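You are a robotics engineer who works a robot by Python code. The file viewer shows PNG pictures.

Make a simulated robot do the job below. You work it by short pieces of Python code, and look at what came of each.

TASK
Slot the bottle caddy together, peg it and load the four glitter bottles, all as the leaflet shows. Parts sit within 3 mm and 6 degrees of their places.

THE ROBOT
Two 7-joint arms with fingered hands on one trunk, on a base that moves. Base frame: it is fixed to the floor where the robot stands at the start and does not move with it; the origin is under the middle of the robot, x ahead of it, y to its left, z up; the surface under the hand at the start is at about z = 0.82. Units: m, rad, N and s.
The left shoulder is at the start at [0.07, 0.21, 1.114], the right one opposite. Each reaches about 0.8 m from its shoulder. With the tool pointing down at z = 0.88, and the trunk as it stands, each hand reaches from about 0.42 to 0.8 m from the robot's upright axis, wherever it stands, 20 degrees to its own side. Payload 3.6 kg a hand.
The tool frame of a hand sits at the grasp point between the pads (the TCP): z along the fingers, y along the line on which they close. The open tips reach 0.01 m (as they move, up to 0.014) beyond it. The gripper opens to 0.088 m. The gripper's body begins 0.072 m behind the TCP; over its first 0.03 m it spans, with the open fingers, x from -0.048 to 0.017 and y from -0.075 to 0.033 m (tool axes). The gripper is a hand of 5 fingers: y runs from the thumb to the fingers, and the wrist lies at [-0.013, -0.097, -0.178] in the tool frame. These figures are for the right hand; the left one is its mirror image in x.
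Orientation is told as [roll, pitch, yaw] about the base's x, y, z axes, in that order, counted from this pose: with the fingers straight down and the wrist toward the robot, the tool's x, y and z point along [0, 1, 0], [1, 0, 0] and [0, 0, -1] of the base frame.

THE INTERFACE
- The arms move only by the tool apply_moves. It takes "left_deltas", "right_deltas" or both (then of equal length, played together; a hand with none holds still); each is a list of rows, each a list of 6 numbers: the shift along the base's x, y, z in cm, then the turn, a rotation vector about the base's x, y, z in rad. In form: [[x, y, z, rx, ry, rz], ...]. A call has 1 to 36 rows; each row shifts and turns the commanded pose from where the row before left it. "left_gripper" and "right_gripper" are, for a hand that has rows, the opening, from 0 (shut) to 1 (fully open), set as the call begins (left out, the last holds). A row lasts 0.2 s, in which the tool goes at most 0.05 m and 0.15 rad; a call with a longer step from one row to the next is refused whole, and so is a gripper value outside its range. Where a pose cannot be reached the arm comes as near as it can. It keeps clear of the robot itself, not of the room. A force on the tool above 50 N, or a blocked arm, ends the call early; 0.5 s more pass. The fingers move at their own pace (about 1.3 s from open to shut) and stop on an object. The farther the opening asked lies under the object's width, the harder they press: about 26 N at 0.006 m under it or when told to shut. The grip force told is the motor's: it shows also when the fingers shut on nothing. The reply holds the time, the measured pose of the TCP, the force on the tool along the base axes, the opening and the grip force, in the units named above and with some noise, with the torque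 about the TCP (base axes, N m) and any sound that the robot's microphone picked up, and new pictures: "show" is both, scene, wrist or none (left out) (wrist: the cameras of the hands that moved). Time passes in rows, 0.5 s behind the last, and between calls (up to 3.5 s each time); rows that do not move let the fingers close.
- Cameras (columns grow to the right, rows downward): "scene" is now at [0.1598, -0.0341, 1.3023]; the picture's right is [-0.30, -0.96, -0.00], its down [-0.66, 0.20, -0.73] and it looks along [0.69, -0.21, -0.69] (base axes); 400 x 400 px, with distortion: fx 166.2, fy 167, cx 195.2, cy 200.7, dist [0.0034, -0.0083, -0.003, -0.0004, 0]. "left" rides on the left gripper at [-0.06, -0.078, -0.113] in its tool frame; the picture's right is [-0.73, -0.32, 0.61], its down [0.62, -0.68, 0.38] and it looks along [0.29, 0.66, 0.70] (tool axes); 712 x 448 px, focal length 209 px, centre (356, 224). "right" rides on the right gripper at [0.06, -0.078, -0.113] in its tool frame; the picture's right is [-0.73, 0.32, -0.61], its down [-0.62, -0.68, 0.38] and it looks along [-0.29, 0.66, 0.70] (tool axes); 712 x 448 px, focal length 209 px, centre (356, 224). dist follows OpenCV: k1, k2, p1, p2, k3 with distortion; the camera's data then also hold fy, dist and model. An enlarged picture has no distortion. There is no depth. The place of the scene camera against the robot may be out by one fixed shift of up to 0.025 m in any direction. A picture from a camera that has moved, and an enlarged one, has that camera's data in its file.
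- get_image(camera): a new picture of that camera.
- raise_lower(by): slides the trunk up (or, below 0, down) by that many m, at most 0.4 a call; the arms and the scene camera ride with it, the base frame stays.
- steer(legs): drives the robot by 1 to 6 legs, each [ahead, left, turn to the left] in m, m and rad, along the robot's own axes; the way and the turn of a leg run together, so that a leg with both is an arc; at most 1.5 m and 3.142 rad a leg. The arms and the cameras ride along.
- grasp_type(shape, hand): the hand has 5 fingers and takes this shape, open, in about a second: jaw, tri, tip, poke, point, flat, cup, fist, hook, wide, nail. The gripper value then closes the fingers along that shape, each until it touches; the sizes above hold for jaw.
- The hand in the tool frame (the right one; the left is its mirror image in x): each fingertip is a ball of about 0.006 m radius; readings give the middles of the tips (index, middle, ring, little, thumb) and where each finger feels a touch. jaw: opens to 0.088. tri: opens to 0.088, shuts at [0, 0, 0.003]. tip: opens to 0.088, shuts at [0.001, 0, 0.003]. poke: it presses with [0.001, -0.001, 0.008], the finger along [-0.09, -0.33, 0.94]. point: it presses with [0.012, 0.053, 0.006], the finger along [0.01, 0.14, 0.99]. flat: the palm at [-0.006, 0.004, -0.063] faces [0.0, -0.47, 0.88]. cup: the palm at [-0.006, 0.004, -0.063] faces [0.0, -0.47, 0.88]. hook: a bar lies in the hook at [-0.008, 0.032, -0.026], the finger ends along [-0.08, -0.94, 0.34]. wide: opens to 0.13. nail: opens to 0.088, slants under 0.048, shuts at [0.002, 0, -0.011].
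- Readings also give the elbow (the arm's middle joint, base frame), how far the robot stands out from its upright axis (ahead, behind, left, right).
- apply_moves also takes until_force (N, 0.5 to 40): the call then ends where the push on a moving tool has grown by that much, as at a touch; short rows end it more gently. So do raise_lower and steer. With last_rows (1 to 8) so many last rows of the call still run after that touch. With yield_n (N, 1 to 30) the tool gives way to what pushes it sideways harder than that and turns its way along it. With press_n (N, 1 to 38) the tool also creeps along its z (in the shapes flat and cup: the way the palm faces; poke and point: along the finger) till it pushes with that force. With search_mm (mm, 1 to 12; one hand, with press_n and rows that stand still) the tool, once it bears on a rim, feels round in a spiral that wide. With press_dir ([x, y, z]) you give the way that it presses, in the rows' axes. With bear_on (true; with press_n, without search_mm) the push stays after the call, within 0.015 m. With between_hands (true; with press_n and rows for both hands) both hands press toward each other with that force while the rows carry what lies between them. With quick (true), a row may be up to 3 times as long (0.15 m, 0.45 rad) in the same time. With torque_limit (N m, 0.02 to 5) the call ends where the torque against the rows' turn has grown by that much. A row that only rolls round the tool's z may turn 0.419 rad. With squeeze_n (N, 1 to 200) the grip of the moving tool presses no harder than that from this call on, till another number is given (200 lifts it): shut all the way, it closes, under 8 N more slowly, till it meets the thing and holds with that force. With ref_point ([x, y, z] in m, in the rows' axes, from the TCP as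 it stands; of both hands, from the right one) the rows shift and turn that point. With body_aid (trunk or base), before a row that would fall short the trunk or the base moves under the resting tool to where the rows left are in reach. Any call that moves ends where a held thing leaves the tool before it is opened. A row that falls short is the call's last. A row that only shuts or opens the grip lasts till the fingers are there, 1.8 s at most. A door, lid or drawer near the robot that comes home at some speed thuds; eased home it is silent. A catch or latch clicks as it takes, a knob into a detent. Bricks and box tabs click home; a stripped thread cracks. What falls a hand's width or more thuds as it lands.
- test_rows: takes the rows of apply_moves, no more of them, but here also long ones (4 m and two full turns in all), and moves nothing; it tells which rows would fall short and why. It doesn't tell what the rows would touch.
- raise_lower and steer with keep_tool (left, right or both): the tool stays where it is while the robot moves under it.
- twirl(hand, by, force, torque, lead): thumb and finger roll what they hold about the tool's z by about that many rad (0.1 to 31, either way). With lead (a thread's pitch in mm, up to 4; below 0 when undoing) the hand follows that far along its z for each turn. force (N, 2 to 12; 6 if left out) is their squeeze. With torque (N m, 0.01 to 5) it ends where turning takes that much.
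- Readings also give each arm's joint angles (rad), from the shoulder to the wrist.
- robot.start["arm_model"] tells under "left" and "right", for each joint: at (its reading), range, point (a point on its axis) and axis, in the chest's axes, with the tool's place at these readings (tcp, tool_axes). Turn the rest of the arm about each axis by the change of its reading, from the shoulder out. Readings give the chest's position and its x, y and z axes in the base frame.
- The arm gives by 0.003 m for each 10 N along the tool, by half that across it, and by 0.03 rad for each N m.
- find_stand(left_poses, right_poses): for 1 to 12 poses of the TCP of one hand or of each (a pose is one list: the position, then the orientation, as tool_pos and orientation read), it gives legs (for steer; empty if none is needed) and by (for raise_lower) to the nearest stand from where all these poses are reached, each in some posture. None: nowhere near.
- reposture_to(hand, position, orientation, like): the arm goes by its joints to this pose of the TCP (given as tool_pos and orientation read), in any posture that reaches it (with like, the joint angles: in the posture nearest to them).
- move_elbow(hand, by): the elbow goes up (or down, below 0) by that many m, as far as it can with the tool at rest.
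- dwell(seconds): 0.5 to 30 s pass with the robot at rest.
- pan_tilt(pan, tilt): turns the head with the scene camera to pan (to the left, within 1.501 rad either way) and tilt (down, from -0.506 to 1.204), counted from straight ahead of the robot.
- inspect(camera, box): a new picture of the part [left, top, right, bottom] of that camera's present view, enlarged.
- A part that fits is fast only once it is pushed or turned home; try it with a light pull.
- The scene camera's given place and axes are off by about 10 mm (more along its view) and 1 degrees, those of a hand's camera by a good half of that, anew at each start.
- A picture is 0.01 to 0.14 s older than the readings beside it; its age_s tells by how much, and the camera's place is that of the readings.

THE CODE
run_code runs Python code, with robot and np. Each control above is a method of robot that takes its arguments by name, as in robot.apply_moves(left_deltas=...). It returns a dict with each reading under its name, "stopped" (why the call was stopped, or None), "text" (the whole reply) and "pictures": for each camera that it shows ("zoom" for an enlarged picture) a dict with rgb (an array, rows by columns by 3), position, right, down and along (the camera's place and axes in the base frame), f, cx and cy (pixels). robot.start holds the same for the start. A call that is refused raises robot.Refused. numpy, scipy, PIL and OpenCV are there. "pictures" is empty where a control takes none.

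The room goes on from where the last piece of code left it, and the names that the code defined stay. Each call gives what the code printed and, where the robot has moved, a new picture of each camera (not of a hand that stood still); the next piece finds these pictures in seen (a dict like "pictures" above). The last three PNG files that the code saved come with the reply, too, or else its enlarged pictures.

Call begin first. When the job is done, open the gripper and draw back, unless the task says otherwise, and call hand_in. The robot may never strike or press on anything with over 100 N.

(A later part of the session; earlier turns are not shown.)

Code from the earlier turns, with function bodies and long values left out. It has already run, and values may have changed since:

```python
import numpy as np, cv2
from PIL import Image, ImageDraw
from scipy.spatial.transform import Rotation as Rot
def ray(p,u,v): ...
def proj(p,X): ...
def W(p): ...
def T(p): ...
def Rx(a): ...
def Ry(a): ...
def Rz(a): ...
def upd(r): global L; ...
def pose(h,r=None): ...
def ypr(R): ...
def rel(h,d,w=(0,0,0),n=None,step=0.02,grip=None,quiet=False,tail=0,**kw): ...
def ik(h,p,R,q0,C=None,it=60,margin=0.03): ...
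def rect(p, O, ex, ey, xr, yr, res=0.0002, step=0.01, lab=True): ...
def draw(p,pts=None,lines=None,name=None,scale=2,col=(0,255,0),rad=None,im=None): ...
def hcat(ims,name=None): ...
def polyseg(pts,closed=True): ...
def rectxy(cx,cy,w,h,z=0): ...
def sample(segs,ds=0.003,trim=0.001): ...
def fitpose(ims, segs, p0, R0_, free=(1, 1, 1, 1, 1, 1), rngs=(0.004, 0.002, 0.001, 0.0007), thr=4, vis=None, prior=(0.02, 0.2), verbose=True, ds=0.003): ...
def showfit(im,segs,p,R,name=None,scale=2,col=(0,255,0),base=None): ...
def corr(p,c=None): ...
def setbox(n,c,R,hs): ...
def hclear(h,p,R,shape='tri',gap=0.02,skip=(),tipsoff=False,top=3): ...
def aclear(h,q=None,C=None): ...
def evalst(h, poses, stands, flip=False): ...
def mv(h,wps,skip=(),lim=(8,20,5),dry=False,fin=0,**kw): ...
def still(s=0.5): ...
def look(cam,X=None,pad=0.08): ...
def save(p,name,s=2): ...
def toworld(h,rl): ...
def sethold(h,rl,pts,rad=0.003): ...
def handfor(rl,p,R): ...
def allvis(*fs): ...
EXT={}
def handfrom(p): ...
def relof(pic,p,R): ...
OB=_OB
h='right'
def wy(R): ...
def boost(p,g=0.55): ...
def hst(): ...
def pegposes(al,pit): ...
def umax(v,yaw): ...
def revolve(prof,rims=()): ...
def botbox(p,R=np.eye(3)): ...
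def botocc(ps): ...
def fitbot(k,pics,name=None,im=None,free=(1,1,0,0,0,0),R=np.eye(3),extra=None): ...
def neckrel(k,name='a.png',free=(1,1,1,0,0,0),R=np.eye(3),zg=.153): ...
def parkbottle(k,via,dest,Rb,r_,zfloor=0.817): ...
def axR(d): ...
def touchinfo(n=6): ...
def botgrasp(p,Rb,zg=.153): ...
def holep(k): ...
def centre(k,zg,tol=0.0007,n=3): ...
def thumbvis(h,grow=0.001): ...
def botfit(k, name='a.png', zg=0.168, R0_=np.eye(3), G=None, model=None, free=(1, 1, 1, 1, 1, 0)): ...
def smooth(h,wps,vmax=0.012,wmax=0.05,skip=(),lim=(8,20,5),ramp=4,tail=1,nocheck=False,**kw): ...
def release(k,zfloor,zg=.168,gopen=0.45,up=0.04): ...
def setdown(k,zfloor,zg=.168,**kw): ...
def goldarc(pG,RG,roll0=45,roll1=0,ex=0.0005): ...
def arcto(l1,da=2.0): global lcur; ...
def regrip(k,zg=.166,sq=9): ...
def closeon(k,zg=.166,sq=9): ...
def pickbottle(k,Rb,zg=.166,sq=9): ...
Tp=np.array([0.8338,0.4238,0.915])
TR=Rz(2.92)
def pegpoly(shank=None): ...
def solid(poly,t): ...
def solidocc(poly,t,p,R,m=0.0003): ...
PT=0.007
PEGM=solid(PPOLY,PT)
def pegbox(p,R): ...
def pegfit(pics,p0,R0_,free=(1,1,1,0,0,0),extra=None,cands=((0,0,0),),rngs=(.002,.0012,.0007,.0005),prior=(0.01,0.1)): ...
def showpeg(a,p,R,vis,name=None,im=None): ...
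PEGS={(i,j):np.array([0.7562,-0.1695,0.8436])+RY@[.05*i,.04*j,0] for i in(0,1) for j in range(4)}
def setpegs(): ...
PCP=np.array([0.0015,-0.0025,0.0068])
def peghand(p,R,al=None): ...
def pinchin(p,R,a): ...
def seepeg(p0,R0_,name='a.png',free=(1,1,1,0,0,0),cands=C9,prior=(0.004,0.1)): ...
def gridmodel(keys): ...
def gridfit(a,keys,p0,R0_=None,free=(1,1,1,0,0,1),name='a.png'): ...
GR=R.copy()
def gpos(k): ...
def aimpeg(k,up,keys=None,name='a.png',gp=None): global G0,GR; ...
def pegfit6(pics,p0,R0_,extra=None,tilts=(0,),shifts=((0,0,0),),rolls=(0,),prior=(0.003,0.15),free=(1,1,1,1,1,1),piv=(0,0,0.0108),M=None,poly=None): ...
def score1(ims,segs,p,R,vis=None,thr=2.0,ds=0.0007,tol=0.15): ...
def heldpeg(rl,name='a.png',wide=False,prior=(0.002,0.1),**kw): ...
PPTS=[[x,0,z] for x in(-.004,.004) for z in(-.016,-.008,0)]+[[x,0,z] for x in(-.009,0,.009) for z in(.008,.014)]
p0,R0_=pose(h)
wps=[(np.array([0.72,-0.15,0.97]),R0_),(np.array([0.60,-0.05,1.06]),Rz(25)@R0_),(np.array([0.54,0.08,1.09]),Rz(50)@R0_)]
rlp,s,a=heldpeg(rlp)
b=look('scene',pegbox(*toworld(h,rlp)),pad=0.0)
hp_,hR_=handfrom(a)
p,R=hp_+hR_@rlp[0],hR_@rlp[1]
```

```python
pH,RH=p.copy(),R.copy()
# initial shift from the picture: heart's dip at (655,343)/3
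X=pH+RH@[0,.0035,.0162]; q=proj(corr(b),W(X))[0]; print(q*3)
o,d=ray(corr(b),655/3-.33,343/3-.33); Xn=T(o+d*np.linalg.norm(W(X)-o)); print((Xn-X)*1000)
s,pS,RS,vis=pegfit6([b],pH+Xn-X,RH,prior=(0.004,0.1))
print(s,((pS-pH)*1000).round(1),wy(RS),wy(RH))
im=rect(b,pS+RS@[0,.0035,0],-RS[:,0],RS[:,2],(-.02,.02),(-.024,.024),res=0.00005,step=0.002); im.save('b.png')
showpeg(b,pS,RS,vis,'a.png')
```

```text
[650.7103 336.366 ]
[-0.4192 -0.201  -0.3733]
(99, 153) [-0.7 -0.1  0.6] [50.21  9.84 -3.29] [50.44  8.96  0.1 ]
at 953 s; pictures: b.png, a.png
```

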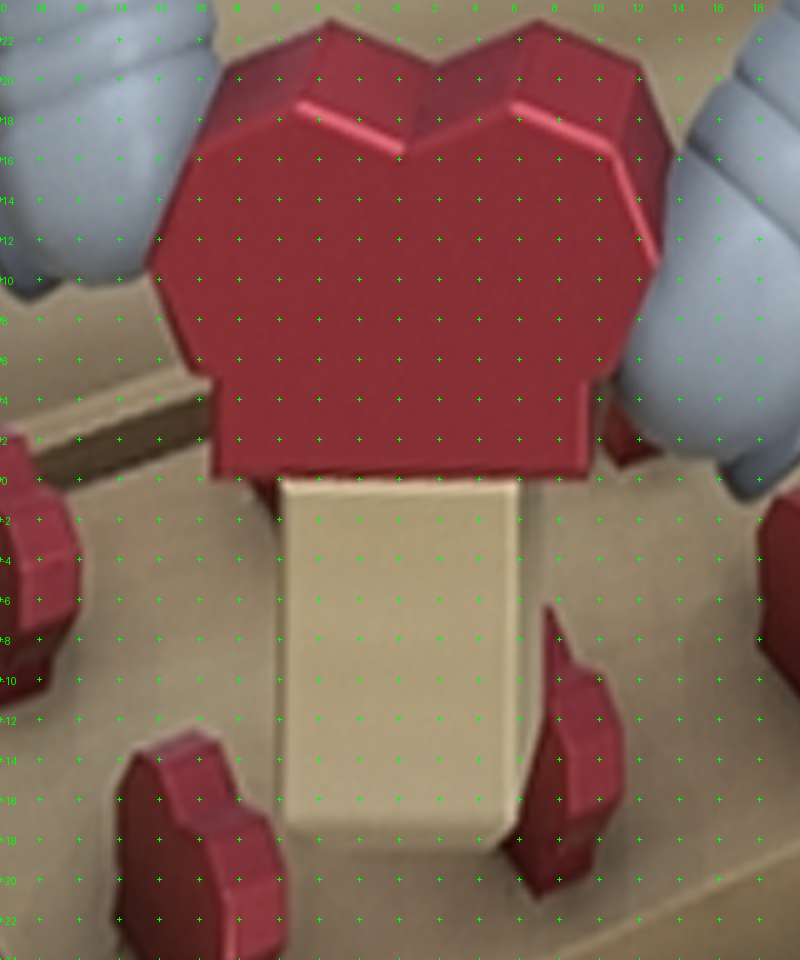

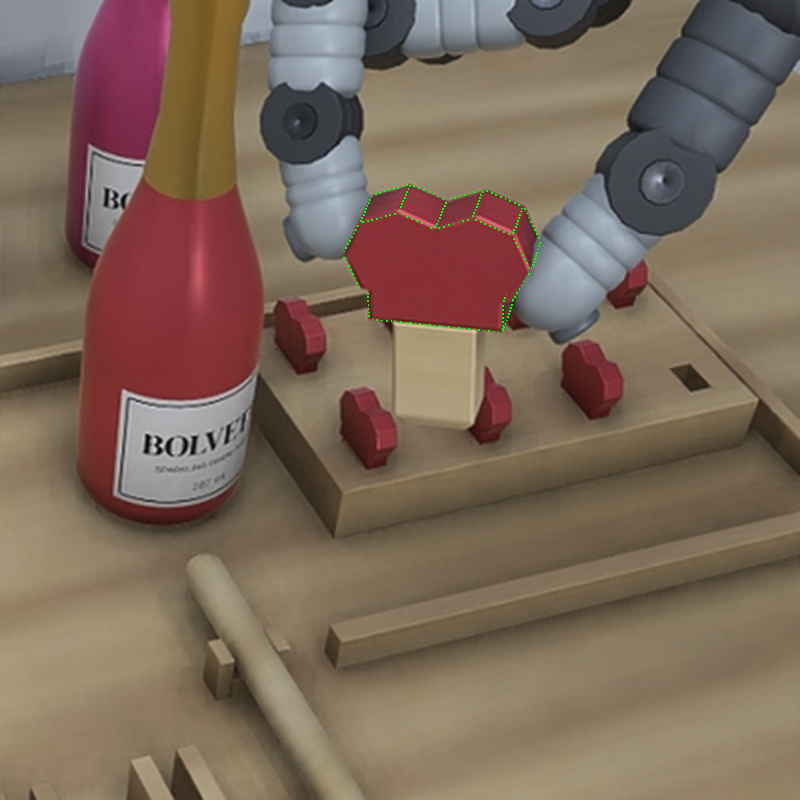

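```python
PFULL=pegpoly((20,[(4.5,-20),(6,-17.3),(6,0)])); print(PFULL)
PEGF=solid(PFULL,PT)
def settabs():
    for n in [n for n in OB if n.startswith('tab')]: OB.pop(n)
    for s_ in(1,-1):
        for i,(x,z) in enumerate(((-.058,-.076),(.058,-.076),(-.022,0),(.022,0))):
            setbox('tab%d%s'%(i,'LR'[s_<0]),Tp+TR@[x,s_*.0995,z-.0035],TR,[.013,.009,.0035])
settabs()
def holeframe(x,z): return Tp+TR@[x,-.0953,z],TR
def pegat(x,z,up,out=0,tilt=5,dx=0):
    # peg pose with its tip 'up' above the tab's top face
    c,R_=holeframe(x,z); Rp=R_@Rx(tilt); tip=c+R_@[dx,-out,up]; return tip+Rp@[0,0,.02],Rp
PPTS=[[x,0,z] for x in(-.003,.003) for z in(-.0165,-.008,0)]+[[x,0,z] for x in(-.009,0,.009) for z in(.008,.014)]
rlp=relof(a,pH,RH@Ry(0.4)); sethold(h,rlp,PPTS,0.0035)
for x in(.058,-.058):
  for tilt in(4,7):
    for up in(.004,-.010,-.018):
        ph,Rh=handfor(rlp,*pegat(x,-.076,up,0,tilt)); q,e=ik(h,ph,Rh,L[h+'_joint angles'])
        print(x,tilt,up,ph.round(3),ypr(Rh).round(1),hclear(h,ph,Rh,'tip',0.02,tipsoff=True,top=4),q.round(2),round(e,4),aclear(h,q))
```

```text
[(0.0, -0.02), (0.0045, -0.02), (0.006, -0.0173), (0.006, 0.0), (0.0095, 0.0), (0.0095, 0.005), (0.0105, 0.005), (0.013, 0.0108), (0.0104, 0.0162), (0.005, 0.0184), (0.0, 0.0162), (-0.005, 0.0184), (-0.0104, 0.0162), (-0.013, 0.0108), (-0.0105, 0.005), (-0.0095, 0.005), (-0.0095, 0.0), (-0.006, 0.0), (-0.006, -0.0173), (-0.0045, -0.02)]
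0.058 4 0.004 [0.896 0.323 0.877] [  0.1 -13.2  40.4] [(5, 'tab3R', 14), (8, 'ER', 22), (14, 'caddy', 22), (24, 'tab2R', 14)] [ 1.47  0.13 -1.79  0.88  1.21 -0.26  1.26] 0.0001 (87, 'ER')
0.058 4 -0.01 [0.896 0.323 0.863] [  0.1 -13.2  40.4] [(8, 'ER', 22), (12, 'tab3R', 14), (14, 'caddy', 22), (20, 'tab1R', 17)] [ 1.44  0.12 -1.78  0.85  1.2  -0.24  1.25] 0.0001 (79, 'cap')
0.058 4 -0.018 [0.896 0.323 0.855] [  0.1 -13.2  40.4] [(8, 'ER', 22), (13, 'tab1R', 17), (14, 'caddy', 22), (16, 'tab3R', 13)] [ 1.42  0.11 -1.77  0.83  1.2  -0.23  1.23] 0.0001 (71, 'cap')
0.058 7 0.004 [0.896 0.322 0.877] [ -0.6 -13.   43.5] [(9, 'tab3R', 14), (10, 'ER', 22), (16, 'caddy', 22), (25, 'tab2R', 14)] [ 1.46  0.14 -1.79  0.88  1.24 -0.21  1.27] 0.0001 (87, 'cap')
0.058 7 -0.01 [0.896 0.322 0.863] [ -0.6 -13.   43.5] [(10, 'ER', 22), (15, 'tab3R', 14), (16, 'caddy', 22), (19, 'tab1R', 17)] [ 1.43  0.13 -1.79  0.85  1.24 -0.19  1.25] 0.0002 (73, 'cap')
0.058 7 -0.018 [0.896 0.322 0.855] [ -0.6 -13.   43.5] [(10, 'ER', 22), (13, 'tab1R', 17), (16, 'caddy', 22), (20, 'tab3R', 13)] [ 1.42  0.12 -1.79  0.83  1.25 -0.18  1.23] 0.0001 (66, 'cap')
-0.058 4 0.004 [0.78  0.318 0.877] [  0.1 -13.2  40.4] [(3, 'tab2R', 21), (8, 'ER', 22), (14, 'caddy', 22), (33, 'tab0R', 17)] [ 1.27  0.43 -1.49  1.61  0.47 -0.68  1.75] 0.0001 (96, 'leaf')
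-0.058 4 -0.01 [0.78  0.318 0.863] [  0.1 -13.2  40.4] [(8, 'ER', 22), (13, 'tab2R', 20), (14, 'caddy', 22), (20, 'tab0R', 17)] [ 1.22  0.43 -1.47  1.59  0.44 -0.67  1.74] 0.0002 (89, 'tray')
-0.058 4 -0.018 [0.78  0.318 0.855] [  0.1 -13.2  40.4] [(8, 'ER', 22), (13, 'tab0R', 17), (14, 'caddy', 22), (18, 'tab2R', 20)] [ 1.2   0.42 -1.45  1.58  0.43 -0.66  1.73] 0.0 (81, 'tray')
-0.058 7 0.004 [0.78  0.316 0.877] [ -0.6 -13.   43.5] [(6, 'tab2R', 21), (10, 'ER', 22), (16, 'caddy', 22), (32, 'tab0R', 17)] [ 1.22  0.45 -1.44  1.61  0.45 -0.64  1.75] 0.0002 (94, 'tray')
-0.058 7 -0.01 [0.78  0.316 0.863] [ -0.6 -13.   43.5] [(10, 'ER', 22), (16, 'caddy', 22), (16, 'tab2R', 20), (19, 'tab0R', 17)] [ 1.17  0.44 -1.42  1.59  0.43 -0.63  1.73] 0.0 (81, 'tray')
-0.058 7 -0.018 [0.78  0.316 0.855] [ -0.6 -13.   43.5] [(10, 'ER', 22), (13, 'tab0R', 17), (16, 'caddy', 22), (22, 'tab2R', 20)] [ 1.14  0.43 -1.4   1.58  0.41 -0.62  1.72] 0.0 (74, 'tray')
at 953 s; pictures: none, as the robot has not moved
```

```python
ph,Rh=handfor(rlp,*pegat(.058,-.076,0.008,0.012,7))
wps=[(np.array([0.72,0.20,1.06]),Rz(15)@Rh),(ph+[-0.02,-0.03,0.06],Rh),(ph+[0,-0.015,0.01],Rh),(ph,Rh)]
mv(h,wps,dry=True)
poses=[handfor(rlp,*pegat(x,z,0.0,0,6)) for x,z in((.058,-.076),(-.058,-.076),(.022,0),(-.022,0))]+[peghand(gpos(k),GR) for k in((1,0),(0,1),(1,3),(0,3))]
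sts=[(round(umax(v,y),3),v,y,z) for v in(.2,.25,.3,.35) for y in(-10,0,10,20) for z in(1.08,1.14,1.2)]
sc,mg,cl,Q=evalst(h,poses,sts); o=np.argsort(-(sc.min(1)+0.1*sc.mean(1)))[:8]
for i in o: print(sts[i],mg[i].round(2),(cl[i]*1000).round())
```

```text
check {'hand': (14, 'ER', 39), 'arm': (77, 'red'), 'held': (8, 'tab1R'), 'margin': 0.25, 'err': 0.0002, 'q': array([ 1.45,  0.19, -1.74,  0.93,  1.19, -0.24,  1.27])} 
(0.175, 0.25, 0, 1.14) [0.37 0.65 0.68 0.7  0.38 0.29 0.47 0.3 ] [ 85.  95. 110.  98. 132. 118.  93. 112.]
(0.177, 0.2, 0, 1.14) [0.31 0.7  0.54 0.67 0.48 0.29 0.49 0.34] [ 85.  95. 108.  98. 132. 118.  93. 112.]
(0.175, 0.25, 0, 1.08) [0.57 0.56 0.68 0.67 0.45 0.22 0.42 0.24] [ 85.  95. 104.  98. 119. 118.  93. 112.]
(0.177, 0.2, 0, 1.08) [0.44 0.65 0.55 0.58 0.41 0.22 0.45 0.3 ] [ 85.  95. 102.  93. 127. 118.  93. 112.]
(0.167, 0.25, 10, 1.2) [0.32 0.64 0.63 0.64 0.27 0.15 0.31 0.15] [ 85.  94. 110.  98. 132. 118.  93. 112.]
(0.169, 0.2, 10, 1.2) [0.32 0.72 0.57 0.72 0.34 0.14 0.32 0.17] [ 85.  94. 107.  98. 132. 118.  93. 112.]
(0.174, 0.3, 0, 1.08) [0.57 0.5  0.71 0.61 0.03 0.26 0.41 0.22] [ 85.  50. 102.  91. 130. 118.  93. 112.]
(0.175, 0.25, 0, 1.2) [0.19 0.61 0.56 0.57 0.02 0.4  0.57 0.39] [ 85.  94. 110.  98. 132. 118.  93. 112.]
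at 953 s; pictures: scene
```

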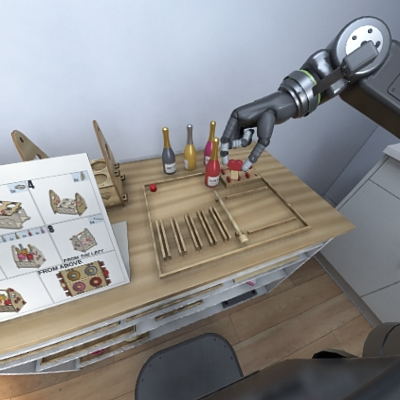

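```python
mv(h,wps[:2],step=0.02,astep=0.08,until_force=None) if False else mv(h,wps[:2],step=0.02,astep=0.08)
mv(h,wps[2:],step=0.01,until_force=3); still(0.5)
a=look(h,np.vstack([pegbox(*toworld(h,rlp)),[Tp+TR@[x,-.095,z] for x in(-.01,.08) for z in(-.098,.0)]]),pad=0.0); save(a,'a.png',2)
b=look('scene',np.array([Tp+TR@[x,y,z] for x in(-.07,.07) for y in(-.13,-.085) for z in(-.098,.0)]),pad=0.0); save(b,'b.png',3); print(a['f'],b['f'])
```

```text
check {'hand': (31, 'tab3R', 39), 'arm': (81, 'red'), 'held': (25, 'tab3R'), 'margin': 0.25, 'err': 0.0002, 'q': array([ 1.55,  0.36, -1.69,  1.2 ,  1.1 , -0.37,  1.39])} 
t=957.9 stop=None baseT=(0.172,0.249,-0.3) chest_z=1.0771
 right: p=[0.8756 0.2798 0.9403] ypr=[ -0.2 -12.9  43.1] F=[0.3 0.  0.6] M=[ 0.01  0.02 -0.02] gap=0.019 gf=5.7 el=[ 0.533 -0.048  1.069] q=[ 1.56  0.37 -1.69  1.21  1.13 -0.37  1.36]
  | right_touch: [[0.001, 0.012, 0.0033], -, -, -, [-0.0001, -0.0114, 0.0024]]
  | stops so far: 1
  arm clear (82, 'red')
check {'hand': (14, 'ER', 39), 'arm': (76, 'red'), 'held': (8, 'tab1R'), 'margin': 0.6, 'err': 0.0002, 'q': array([ 1.46,  0.19, -1.73,  0.94,  1.2 , -0.25,  1.26])} 
t=962.0 stop=None baseT=(0.172,0.249,-0.3) chest_z=1.0755
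 right: p=[0.8968 0.3095 0.8799] ypr=[ -0.7 -12.8  43.5] F=[ 0.2  0.3 -0.1] M=[ 0.   -0.01  0.04] gap=0.0205 gf=6.1 el=[0.543 0.003 1.037] q=[ 1.46  0.2  -1.72  0.95  1.17 -0.26  1.29]
  | right_touch: [[0.0003, 0.0106, 0.0031], -, -, -, [0.0009, -0.013, 0.0024]]
  | stops so far: 1
  arm clear (89, 'silver')
463.4 991.5
at 963 s; pictures: scene, right, a.png, b.png
```

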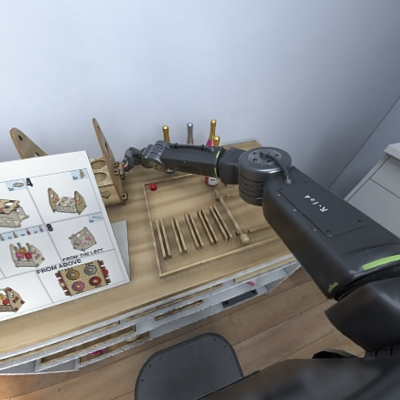

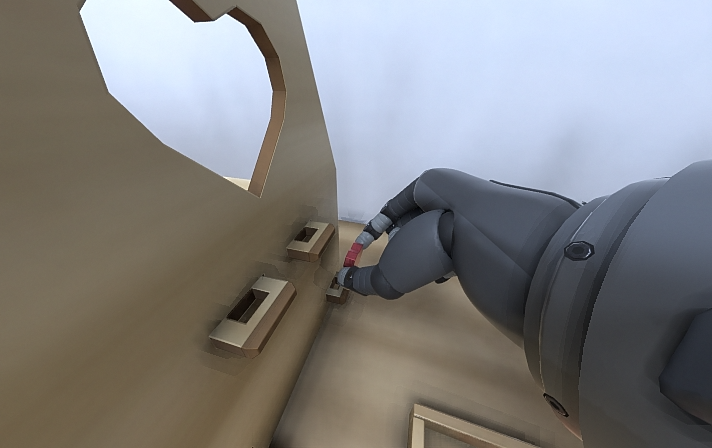

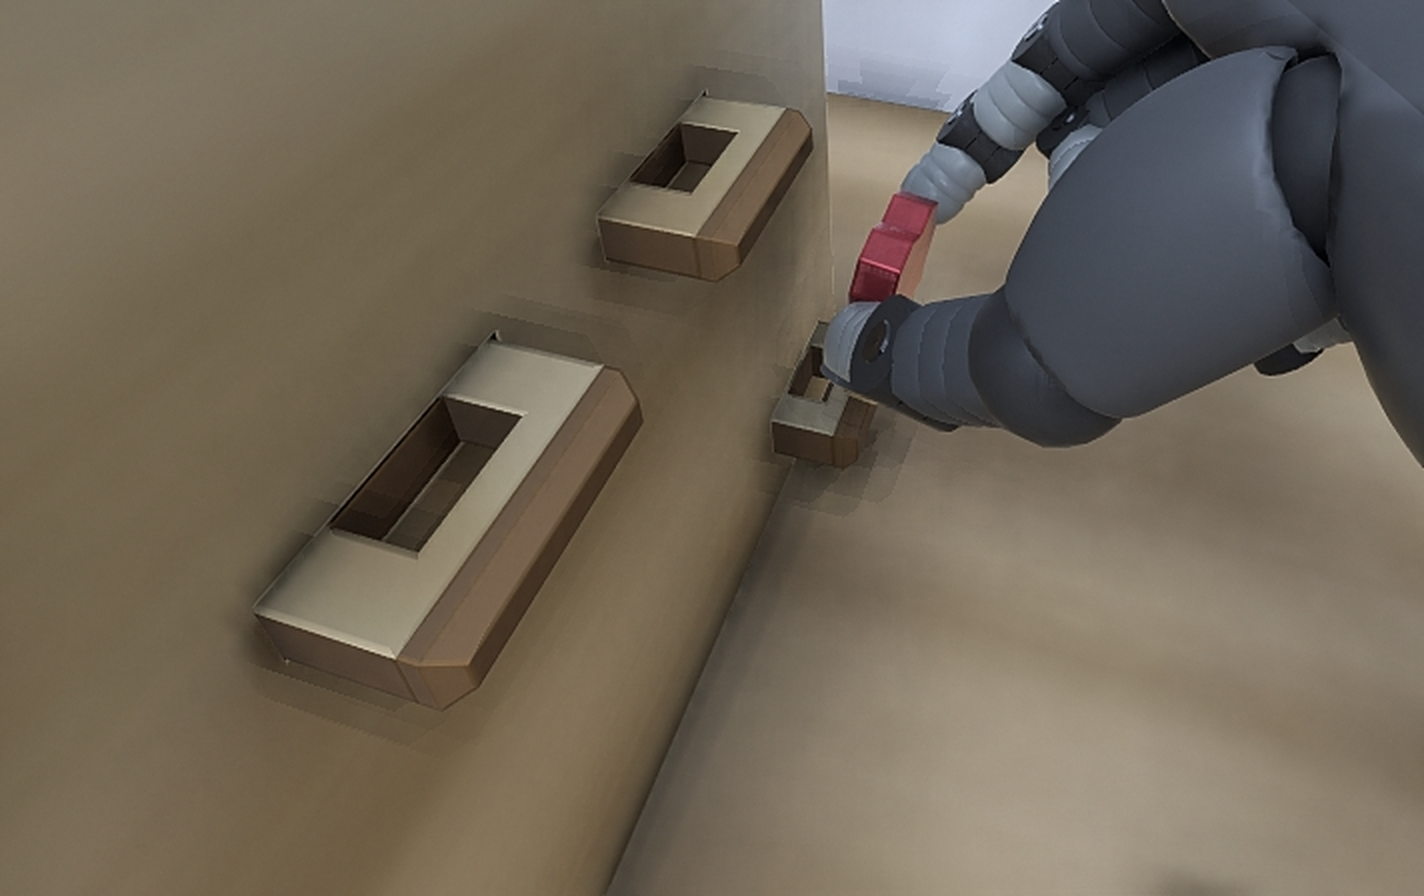

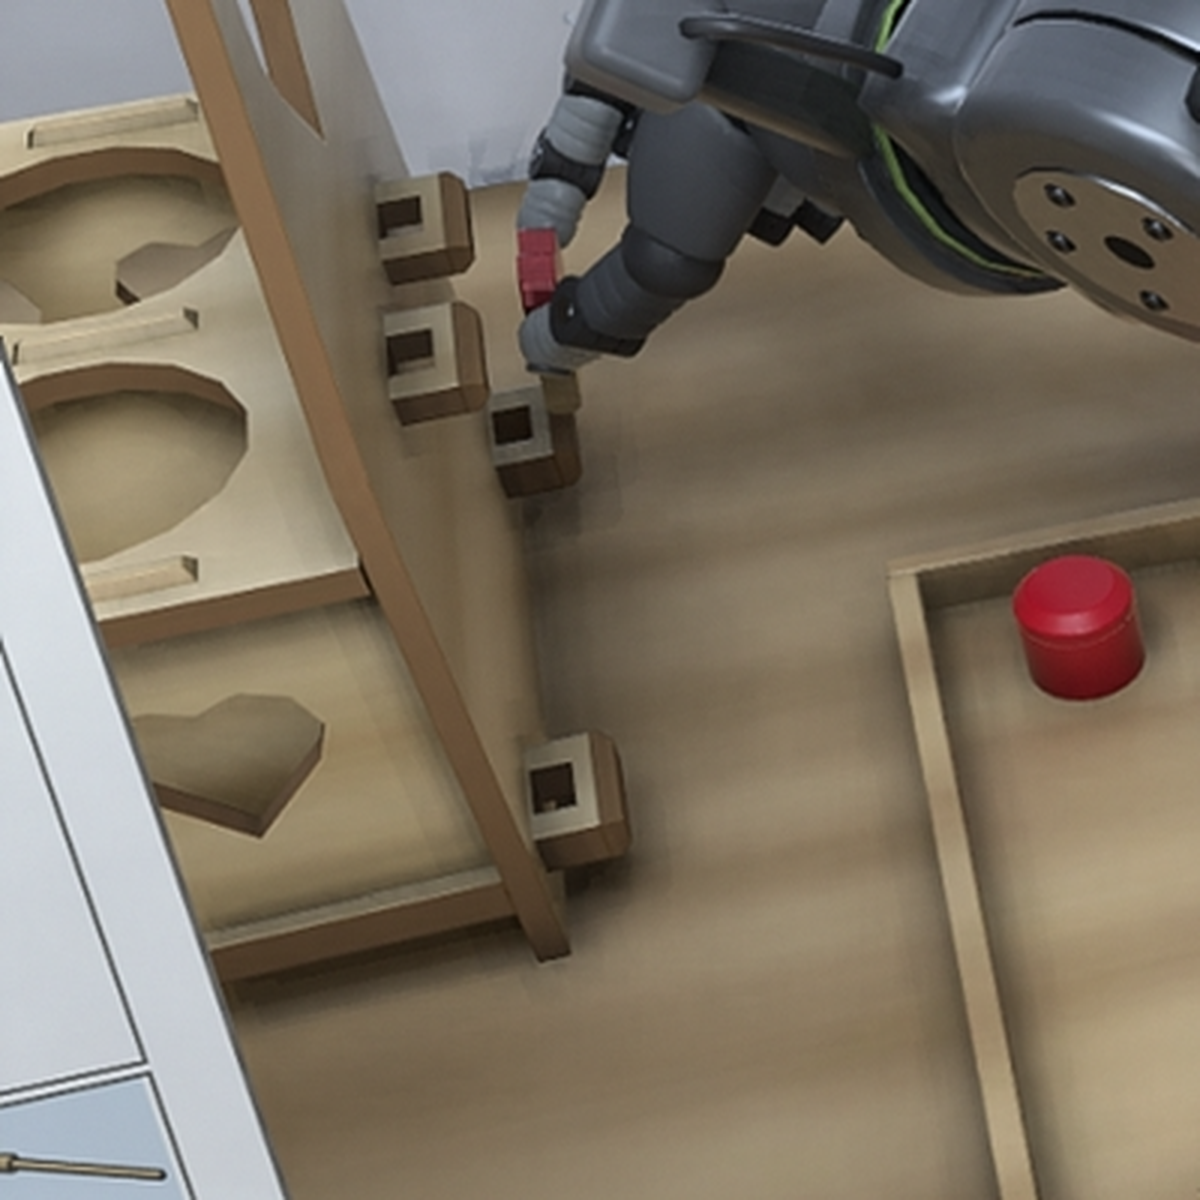

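```python
TABS=[(-.058,-.076),(.058,-.076),(-.022,0),(.022,0)]
def tabm(x,z,t=.006):
    s=polyseg([[x-.013,-.0915,z],[x-.013,-.103,z],[x+.013,-.103,z],[x+.013,-.0915,z]],False)+polyseg(rectxy(x,-.0953,.0126,.0076,z))
    s+=[(np.array([x-.013,-.0915,z-t]),np.array([x-.013,-.103,z-t]))]
    return s
RTABS=sum([tabm(*t) for t in TABS],[])
def drawfit(a,segs,p,R,vis,name=None,im=None,scale=2,col=(0,255,0)):
    sg=segs(R.T@(T(corr(a)['position'])-p)) if callable(segs) else segs
    Xl,_=sample(sg,0.0008,0.0002); X=p+Xl@R.T
    if vis is not None: X=X[vis(corr(a),X)]
    return draw(a,X,name=name,im=im,rad=0.00004,scale=scale,col=col)
hv=thumbvis(h,grow=0.0005)
p,R=fitpose([a],RTABS,Tp,TR,vis=hv,thr=2.5,verbose=True,ds=0.001,rngs=(.003,.002,.001,.0006,.0004),free=(1,1,1,0,0,1))
print(score1([a],RTABS,p,R,hv,ds=0.001,tol=0.2),((p-Tp)*1000).round(1))
p,R=fitpose([a],RTABS,p,R,vis=hv,thr=2.5,verbose=True,ds=0.001,rngs=(.001,.0006,.0004))
print(score1([a],RTABS,p,R,hv,ds=0.001,tol=0.2),((p-Tp)*1000).round(1))
drawfit(a,RTABS,p,R,hv,'a.png')
```

```text
fit p [0.8355 0.4259 0.916 ] ypr [2.9 0.  0. ] n [(211, 340)] med 0.06 sd [0.18 0.09 0.12 0.09]
(169, 309) [1.7 2.1 1. ]
 fit p [0.8352 0.4259 0.9159] ypr [ 3.06  0.15 -0.12] n [(212, 340)] med 0.022 sd [0.23 0.1  0.25 0.11 0.06 0.13]
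(174, 309) [1.4 2.1 0.9]
at 963 s; pictures: a.png
```

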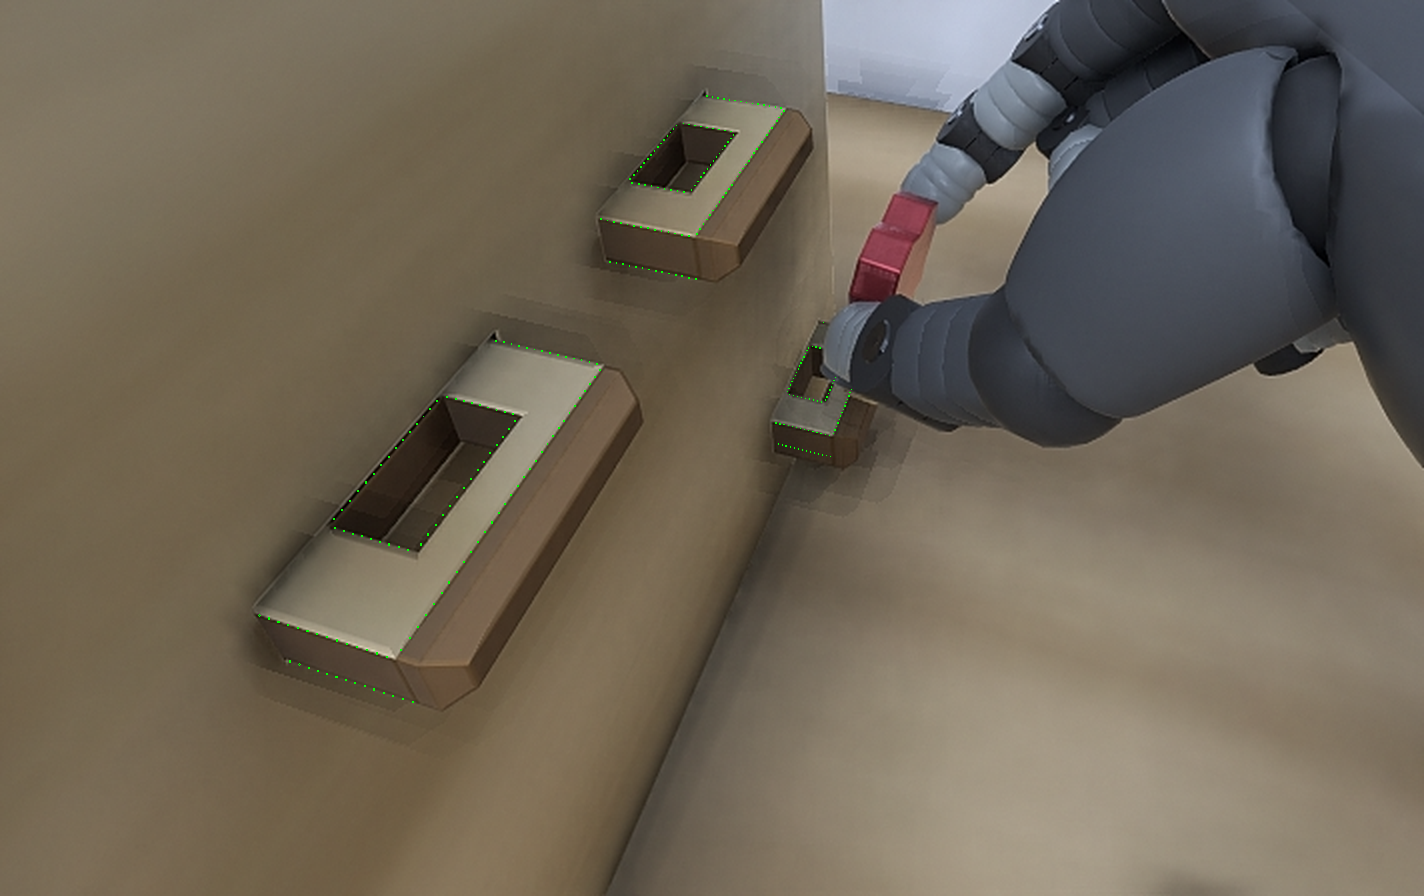

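```python
RTABS=sum([tabm(x,z,.008 if z<0 else .006) for x,z in TABS],[])
TIP=np.array([0,0,-.02])
DONE=[]
def tabfit(name='a.png',rngs=(.003,.002,.001,.0006,.0004),cands=((0,0,0),),box=None):
    global Tp,TR
    a=look(h,box if box is not None else np.vstack([pegbox(*toworld(h,(PCP,np.eye(3)))),[Tp+TR@[x+dx,y,z] for x,z in TABS for dx in(-.014,.014) for y in(-.09,-.11) if infront(Tp+TR@[x+dx,y,z])]]),pad=0.0)
    hv=allvis(thumbvis(h,grow=0.0005),*[solidocc(PFULL,PT,Tp+TR@[x,-.0953,z],TR,m=-0.0005) for x,z in DONE]); best=None
    M=sum([tabm(x,z,.008 if z<0 else .006)[:(3 if (x,z) in DONE else 7)]+tabm(x,z,.008 if z<0 else .006)[7:] for x,z in TABS],[])
    for d in cands:
        p,R=fitpose([a],M,Tp+d,TR,vis=hv,thr=2.5,verbose=False,ds=0.001,rngs=rngs,free=(1,1,1,0,0,1))
        p,R=fitpose([a],M,p,R,vis=hv,thr=2.5,verbose=False,ds=0.001,rngs=(.0006,.0004),prior=(0.01,0.01))
        s=score1([a],M,p,R,hv,ds=0.001,tol=0.2)
        if best is None or s[0]>best[0][0]: best=(s,p,R)
    s,p,R=best
    if name: drawfit(a,M,p,R,hv,name)
    print('  tabs',s,p.round(4),wy(R).round(1)); return relof(a,p,R),s,a,(p,R)
def infront(X):
    hp_,hR_=pose(h); t,Rc=EXT[h]; c=(X-(hp_+hR_@t))@(hR_@Rc); return c[2]>0.03 and abs(c[0]/c[2])<1.6 and abs(c[1]/c[2])<1.0
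def peginhole(rc,rp,x,z):
    # the peg's pose in the hole's frame
    R=rc[1].T@rp[1]; p=rc[1].T@(rp[0]-rc[0])-[x,-.0953,z]; return p,R
def scenecheck(x,z,pr,name='b.png'):
    b=look('scene',np.array([Tp+TR@[x+dx,y,z+dz] for dx in(-.02,.02) for y in(-.11,-.085) for dz in(-.01,.04)]),pad=0.0)
    M=sum([tabm(x_,z_,.008 if z_<0 else .006) for x_,z_ in TABS if (x_,z_) not in DONE],[]); best=None
    for d in [(0,dy,dz) for dy in(-.002,0,.002) for dz in(-.003,0,.003)]:
        p,R=fitpose([b],M,Tp+SOFF+d,TR,thr=2.5,verbose=False,ds=0.001,rngs=(.002,.001,.0008),free=(0,1,1,0,0,0)); s=score1([b],M,p,R,None,ds=0.001,tol=0.35)
        if best is None or s[0]>best[0][0]: best=(s,p)
    s,p=best; print('  scene',s,((p-Tp)*1000).round(1))
    c=p+TR@[x,-.0953,z]; q=proj(corr(b),W(c+[0,0,.015]))[0]; x0,y0=int(np.clip(q[0]-50,0,300)),int(np.clip(q[1]-60,0,280))
    im0=Image.fromarray(boost(b,0.7)['rgb']).resize((3200,3200),Image.BICUBIC); im=im0.copy()
    draw(b,lines=[[p+TR@a_,p+TR@b_] for a_,b_ in tabm(x,z)[3:7]],im=im,scale=8)
    if pr is not None: showfit(b,PEGF,c+TR@pr[0],TR@pr[1],None,scale=8,col=(0,255,255),base=im)
    bx=(x0*8,y0*8,x0*8+800,y0*8+960); hcat([im0.crop(bx),im.crop(bx)],name); return p-Tp
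SOFF=np.zeros(3)
def measure(x,z,scene=True,wide=False):
    global rlp,Tp,TR,SOFF
    rc,s,a,(p,R)=tabfit('a.png'); assert s[0]>0.4*s[1]
    Tp,TR=p,Rz(wy(R)[0])
    rlp,s2,a2=heldpeg(rlp,'c.png',wide=wide)
    pr=peginhole(rc,rlp,x,z); tip=pr[0]+pr[1]@TIP
    print('  TIP',(tip*1000).round(1),'peg ypr',wy(pr[1]).round(1))
    if scene: SOFF=scenecheck(x,z,pr)
    return pr,tip
pr,tip=measure(.058,-.076)
```

```text
tabs (163, 309) [0.8351 0.4258 0.9162] [3.  0.2 0. ]
  held (87, 108) [0.8946 0.3182 0.8664] [-0.  5.  8.] pinch [-1.3 -0.7  8.5] turned [ 1.1  4.3 -3.3] gap 0.0205 [[-0.1, 11.1, 3.1], [0.8, -12.8, 1.3]]
  TIP [ -5.7 -12.5   6.6] peg ypr [-3.1  4.8  7.9]
  scene (285, 340) [ 0.  -1.2 -1.7]
at 963 s; pictures: a.png, c.png, b.png
```

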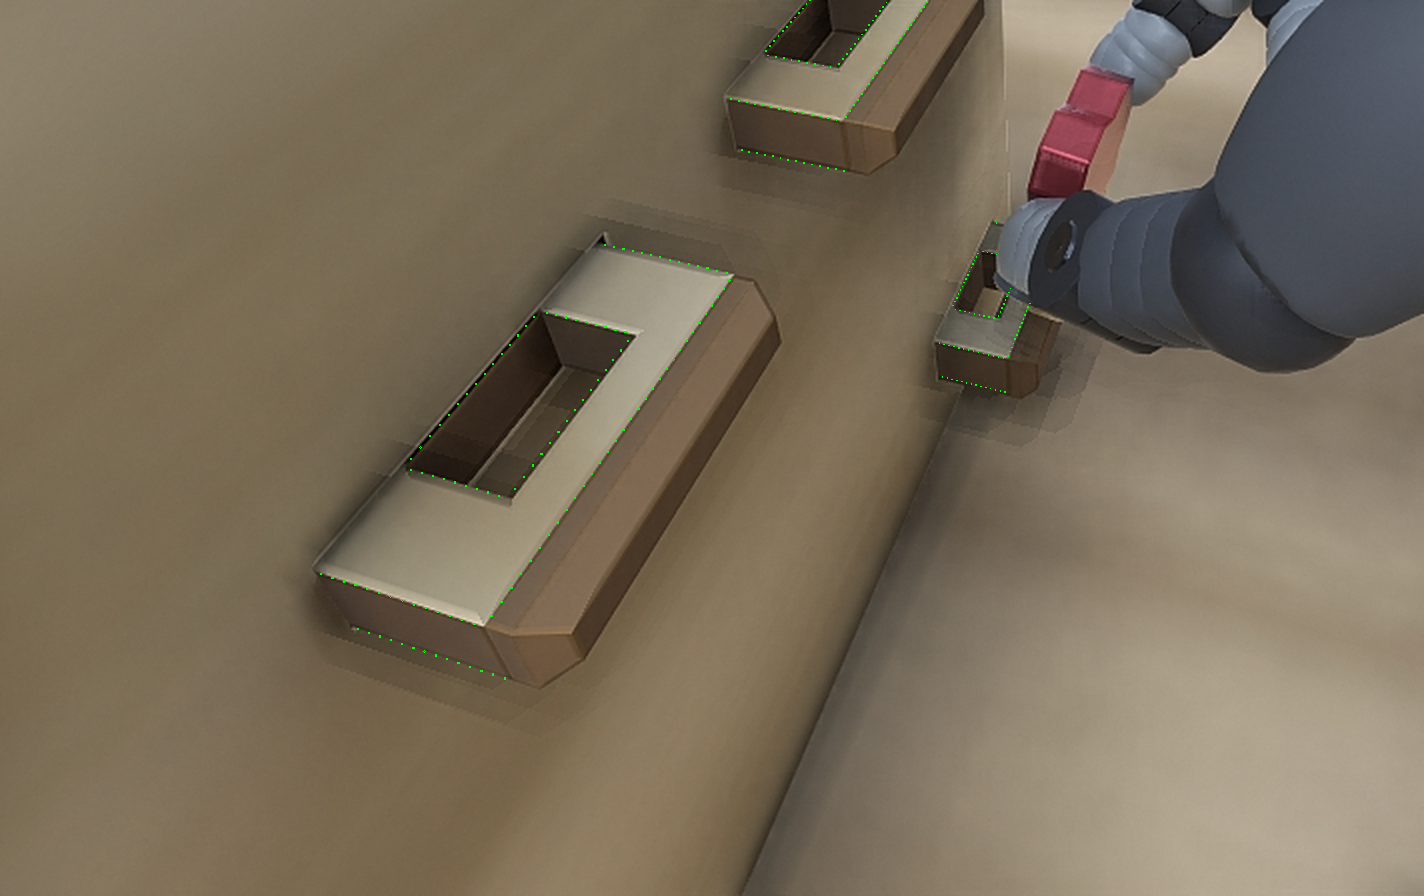

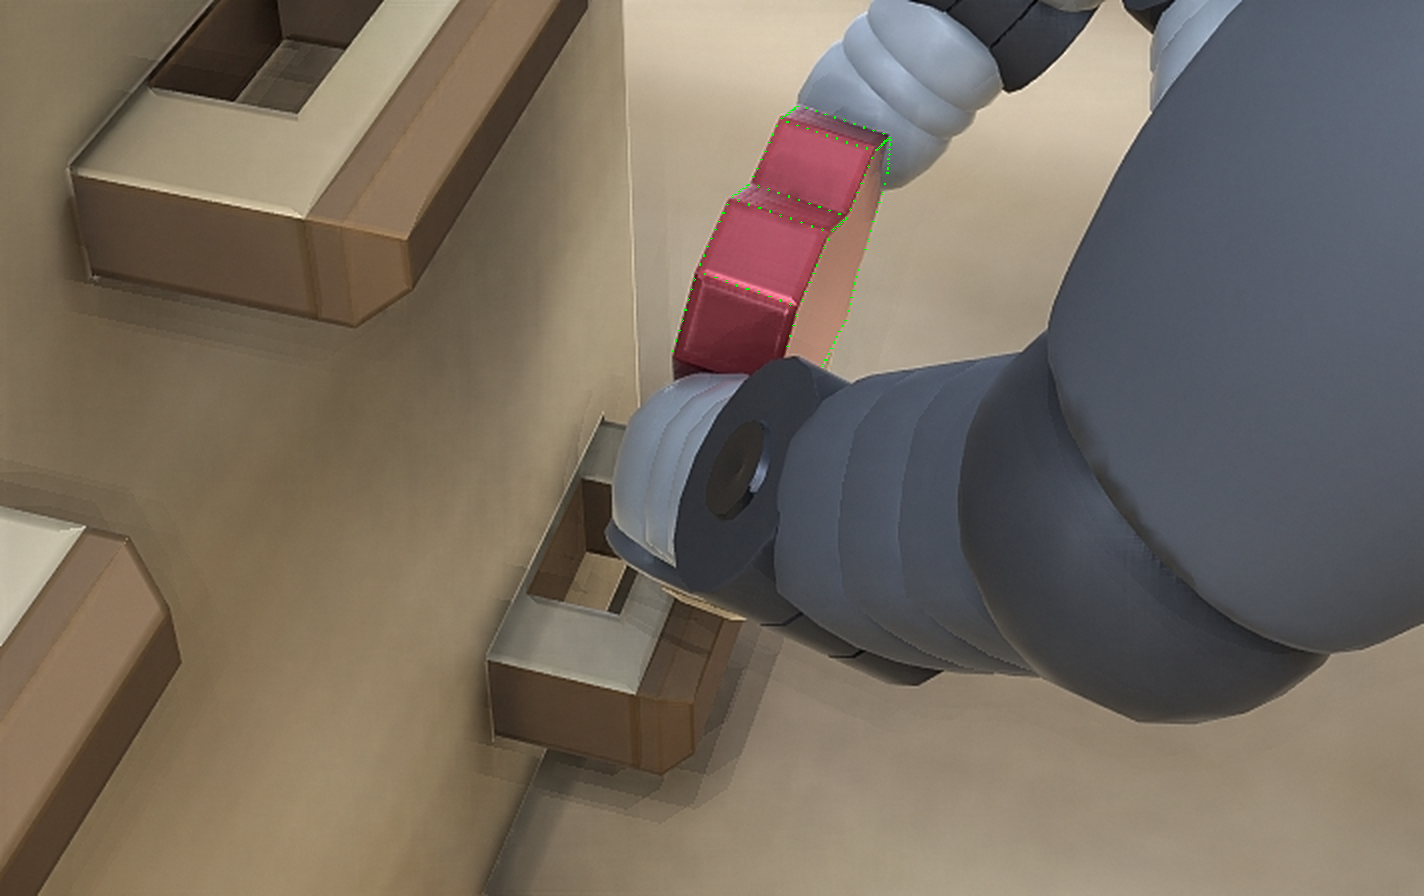

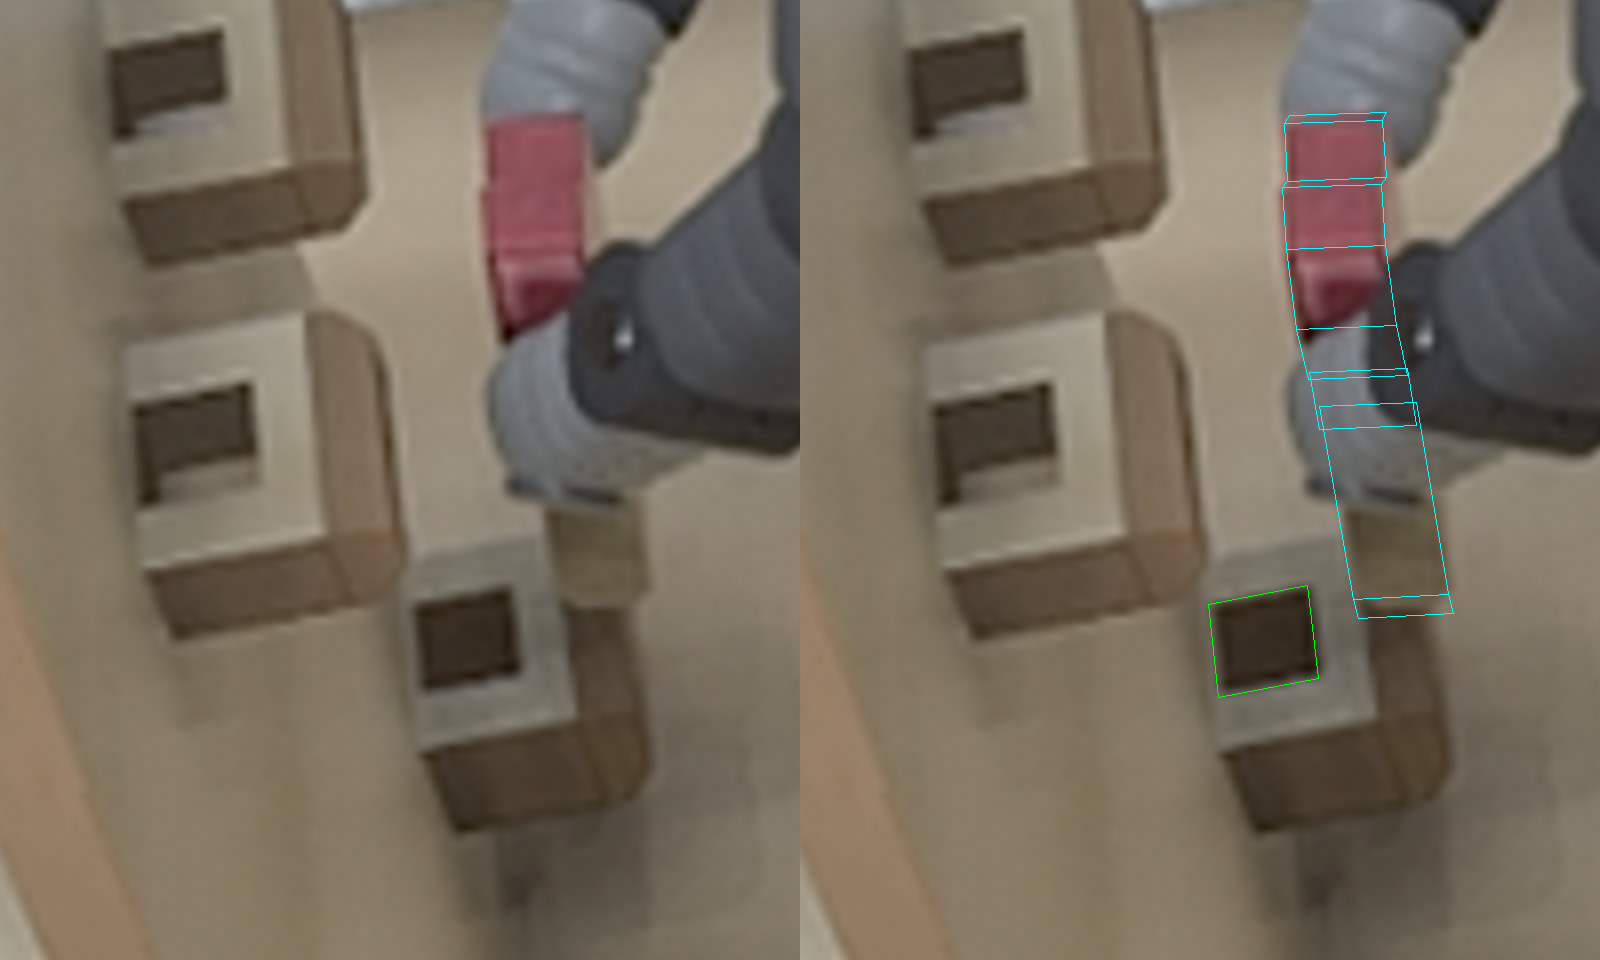

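```python
def tipmove(pr,tipt,tilt,ang=True,n=None,until_force=2,**kw):
    Rt=Rx(tilt) if ang else pr[1]; pt=np.array(tipt)-Rt@TIP
    hp_=-rlp[1].T@rlp[0]   # the TCP in the peg's frame
    d=TR@((pt+Rt@hp_)-(pr[0]+pr[1]@hp_)); w=TR@Rot.from_matrix(Rt@pr[1].T).as_rotvec()
    n=n or max(1,int(np.ceil(max(np.linalg.norm(d)/0.003,np.linalg.norm(w)/0.025))))
    r=rel(h,d,w,n=n,tail=3,quiet=True,until_force=until_force,**kw); hst(); return pt,Rt
tipmove(pr,[0,-0.001,0.004],6.5)
pr,tip=measure(.058,-.076)
```

```text
hand [0.8997 0.3218 0.8781] [  2.6 -18.   42.5] F [-0.21 -0.06 -0.6 ] 
  tabs (154, 295) [0.8339 0.4258 0.9175] [3.1 0.1 0.1]
  held (96, 115) [0.8984 0.3297 0.8649] [ 5.6 -1.6  5.6] pinch [-1.5  0.   8.9] turned [-1.4 -1.1  2.5] gap 0.0204 [[0.7, 10.6, 2.5], [-0.2, -11.8, 1.3]]
  TIP [ 1.7 -2.3  3.7] peg ypr [ 2.4 -1.6  5.5]
  scene (298, 340) [ 0.  -1.5 -2.3]
at 964 s; pictures: scene, right, a.png, c.png, b.png
```

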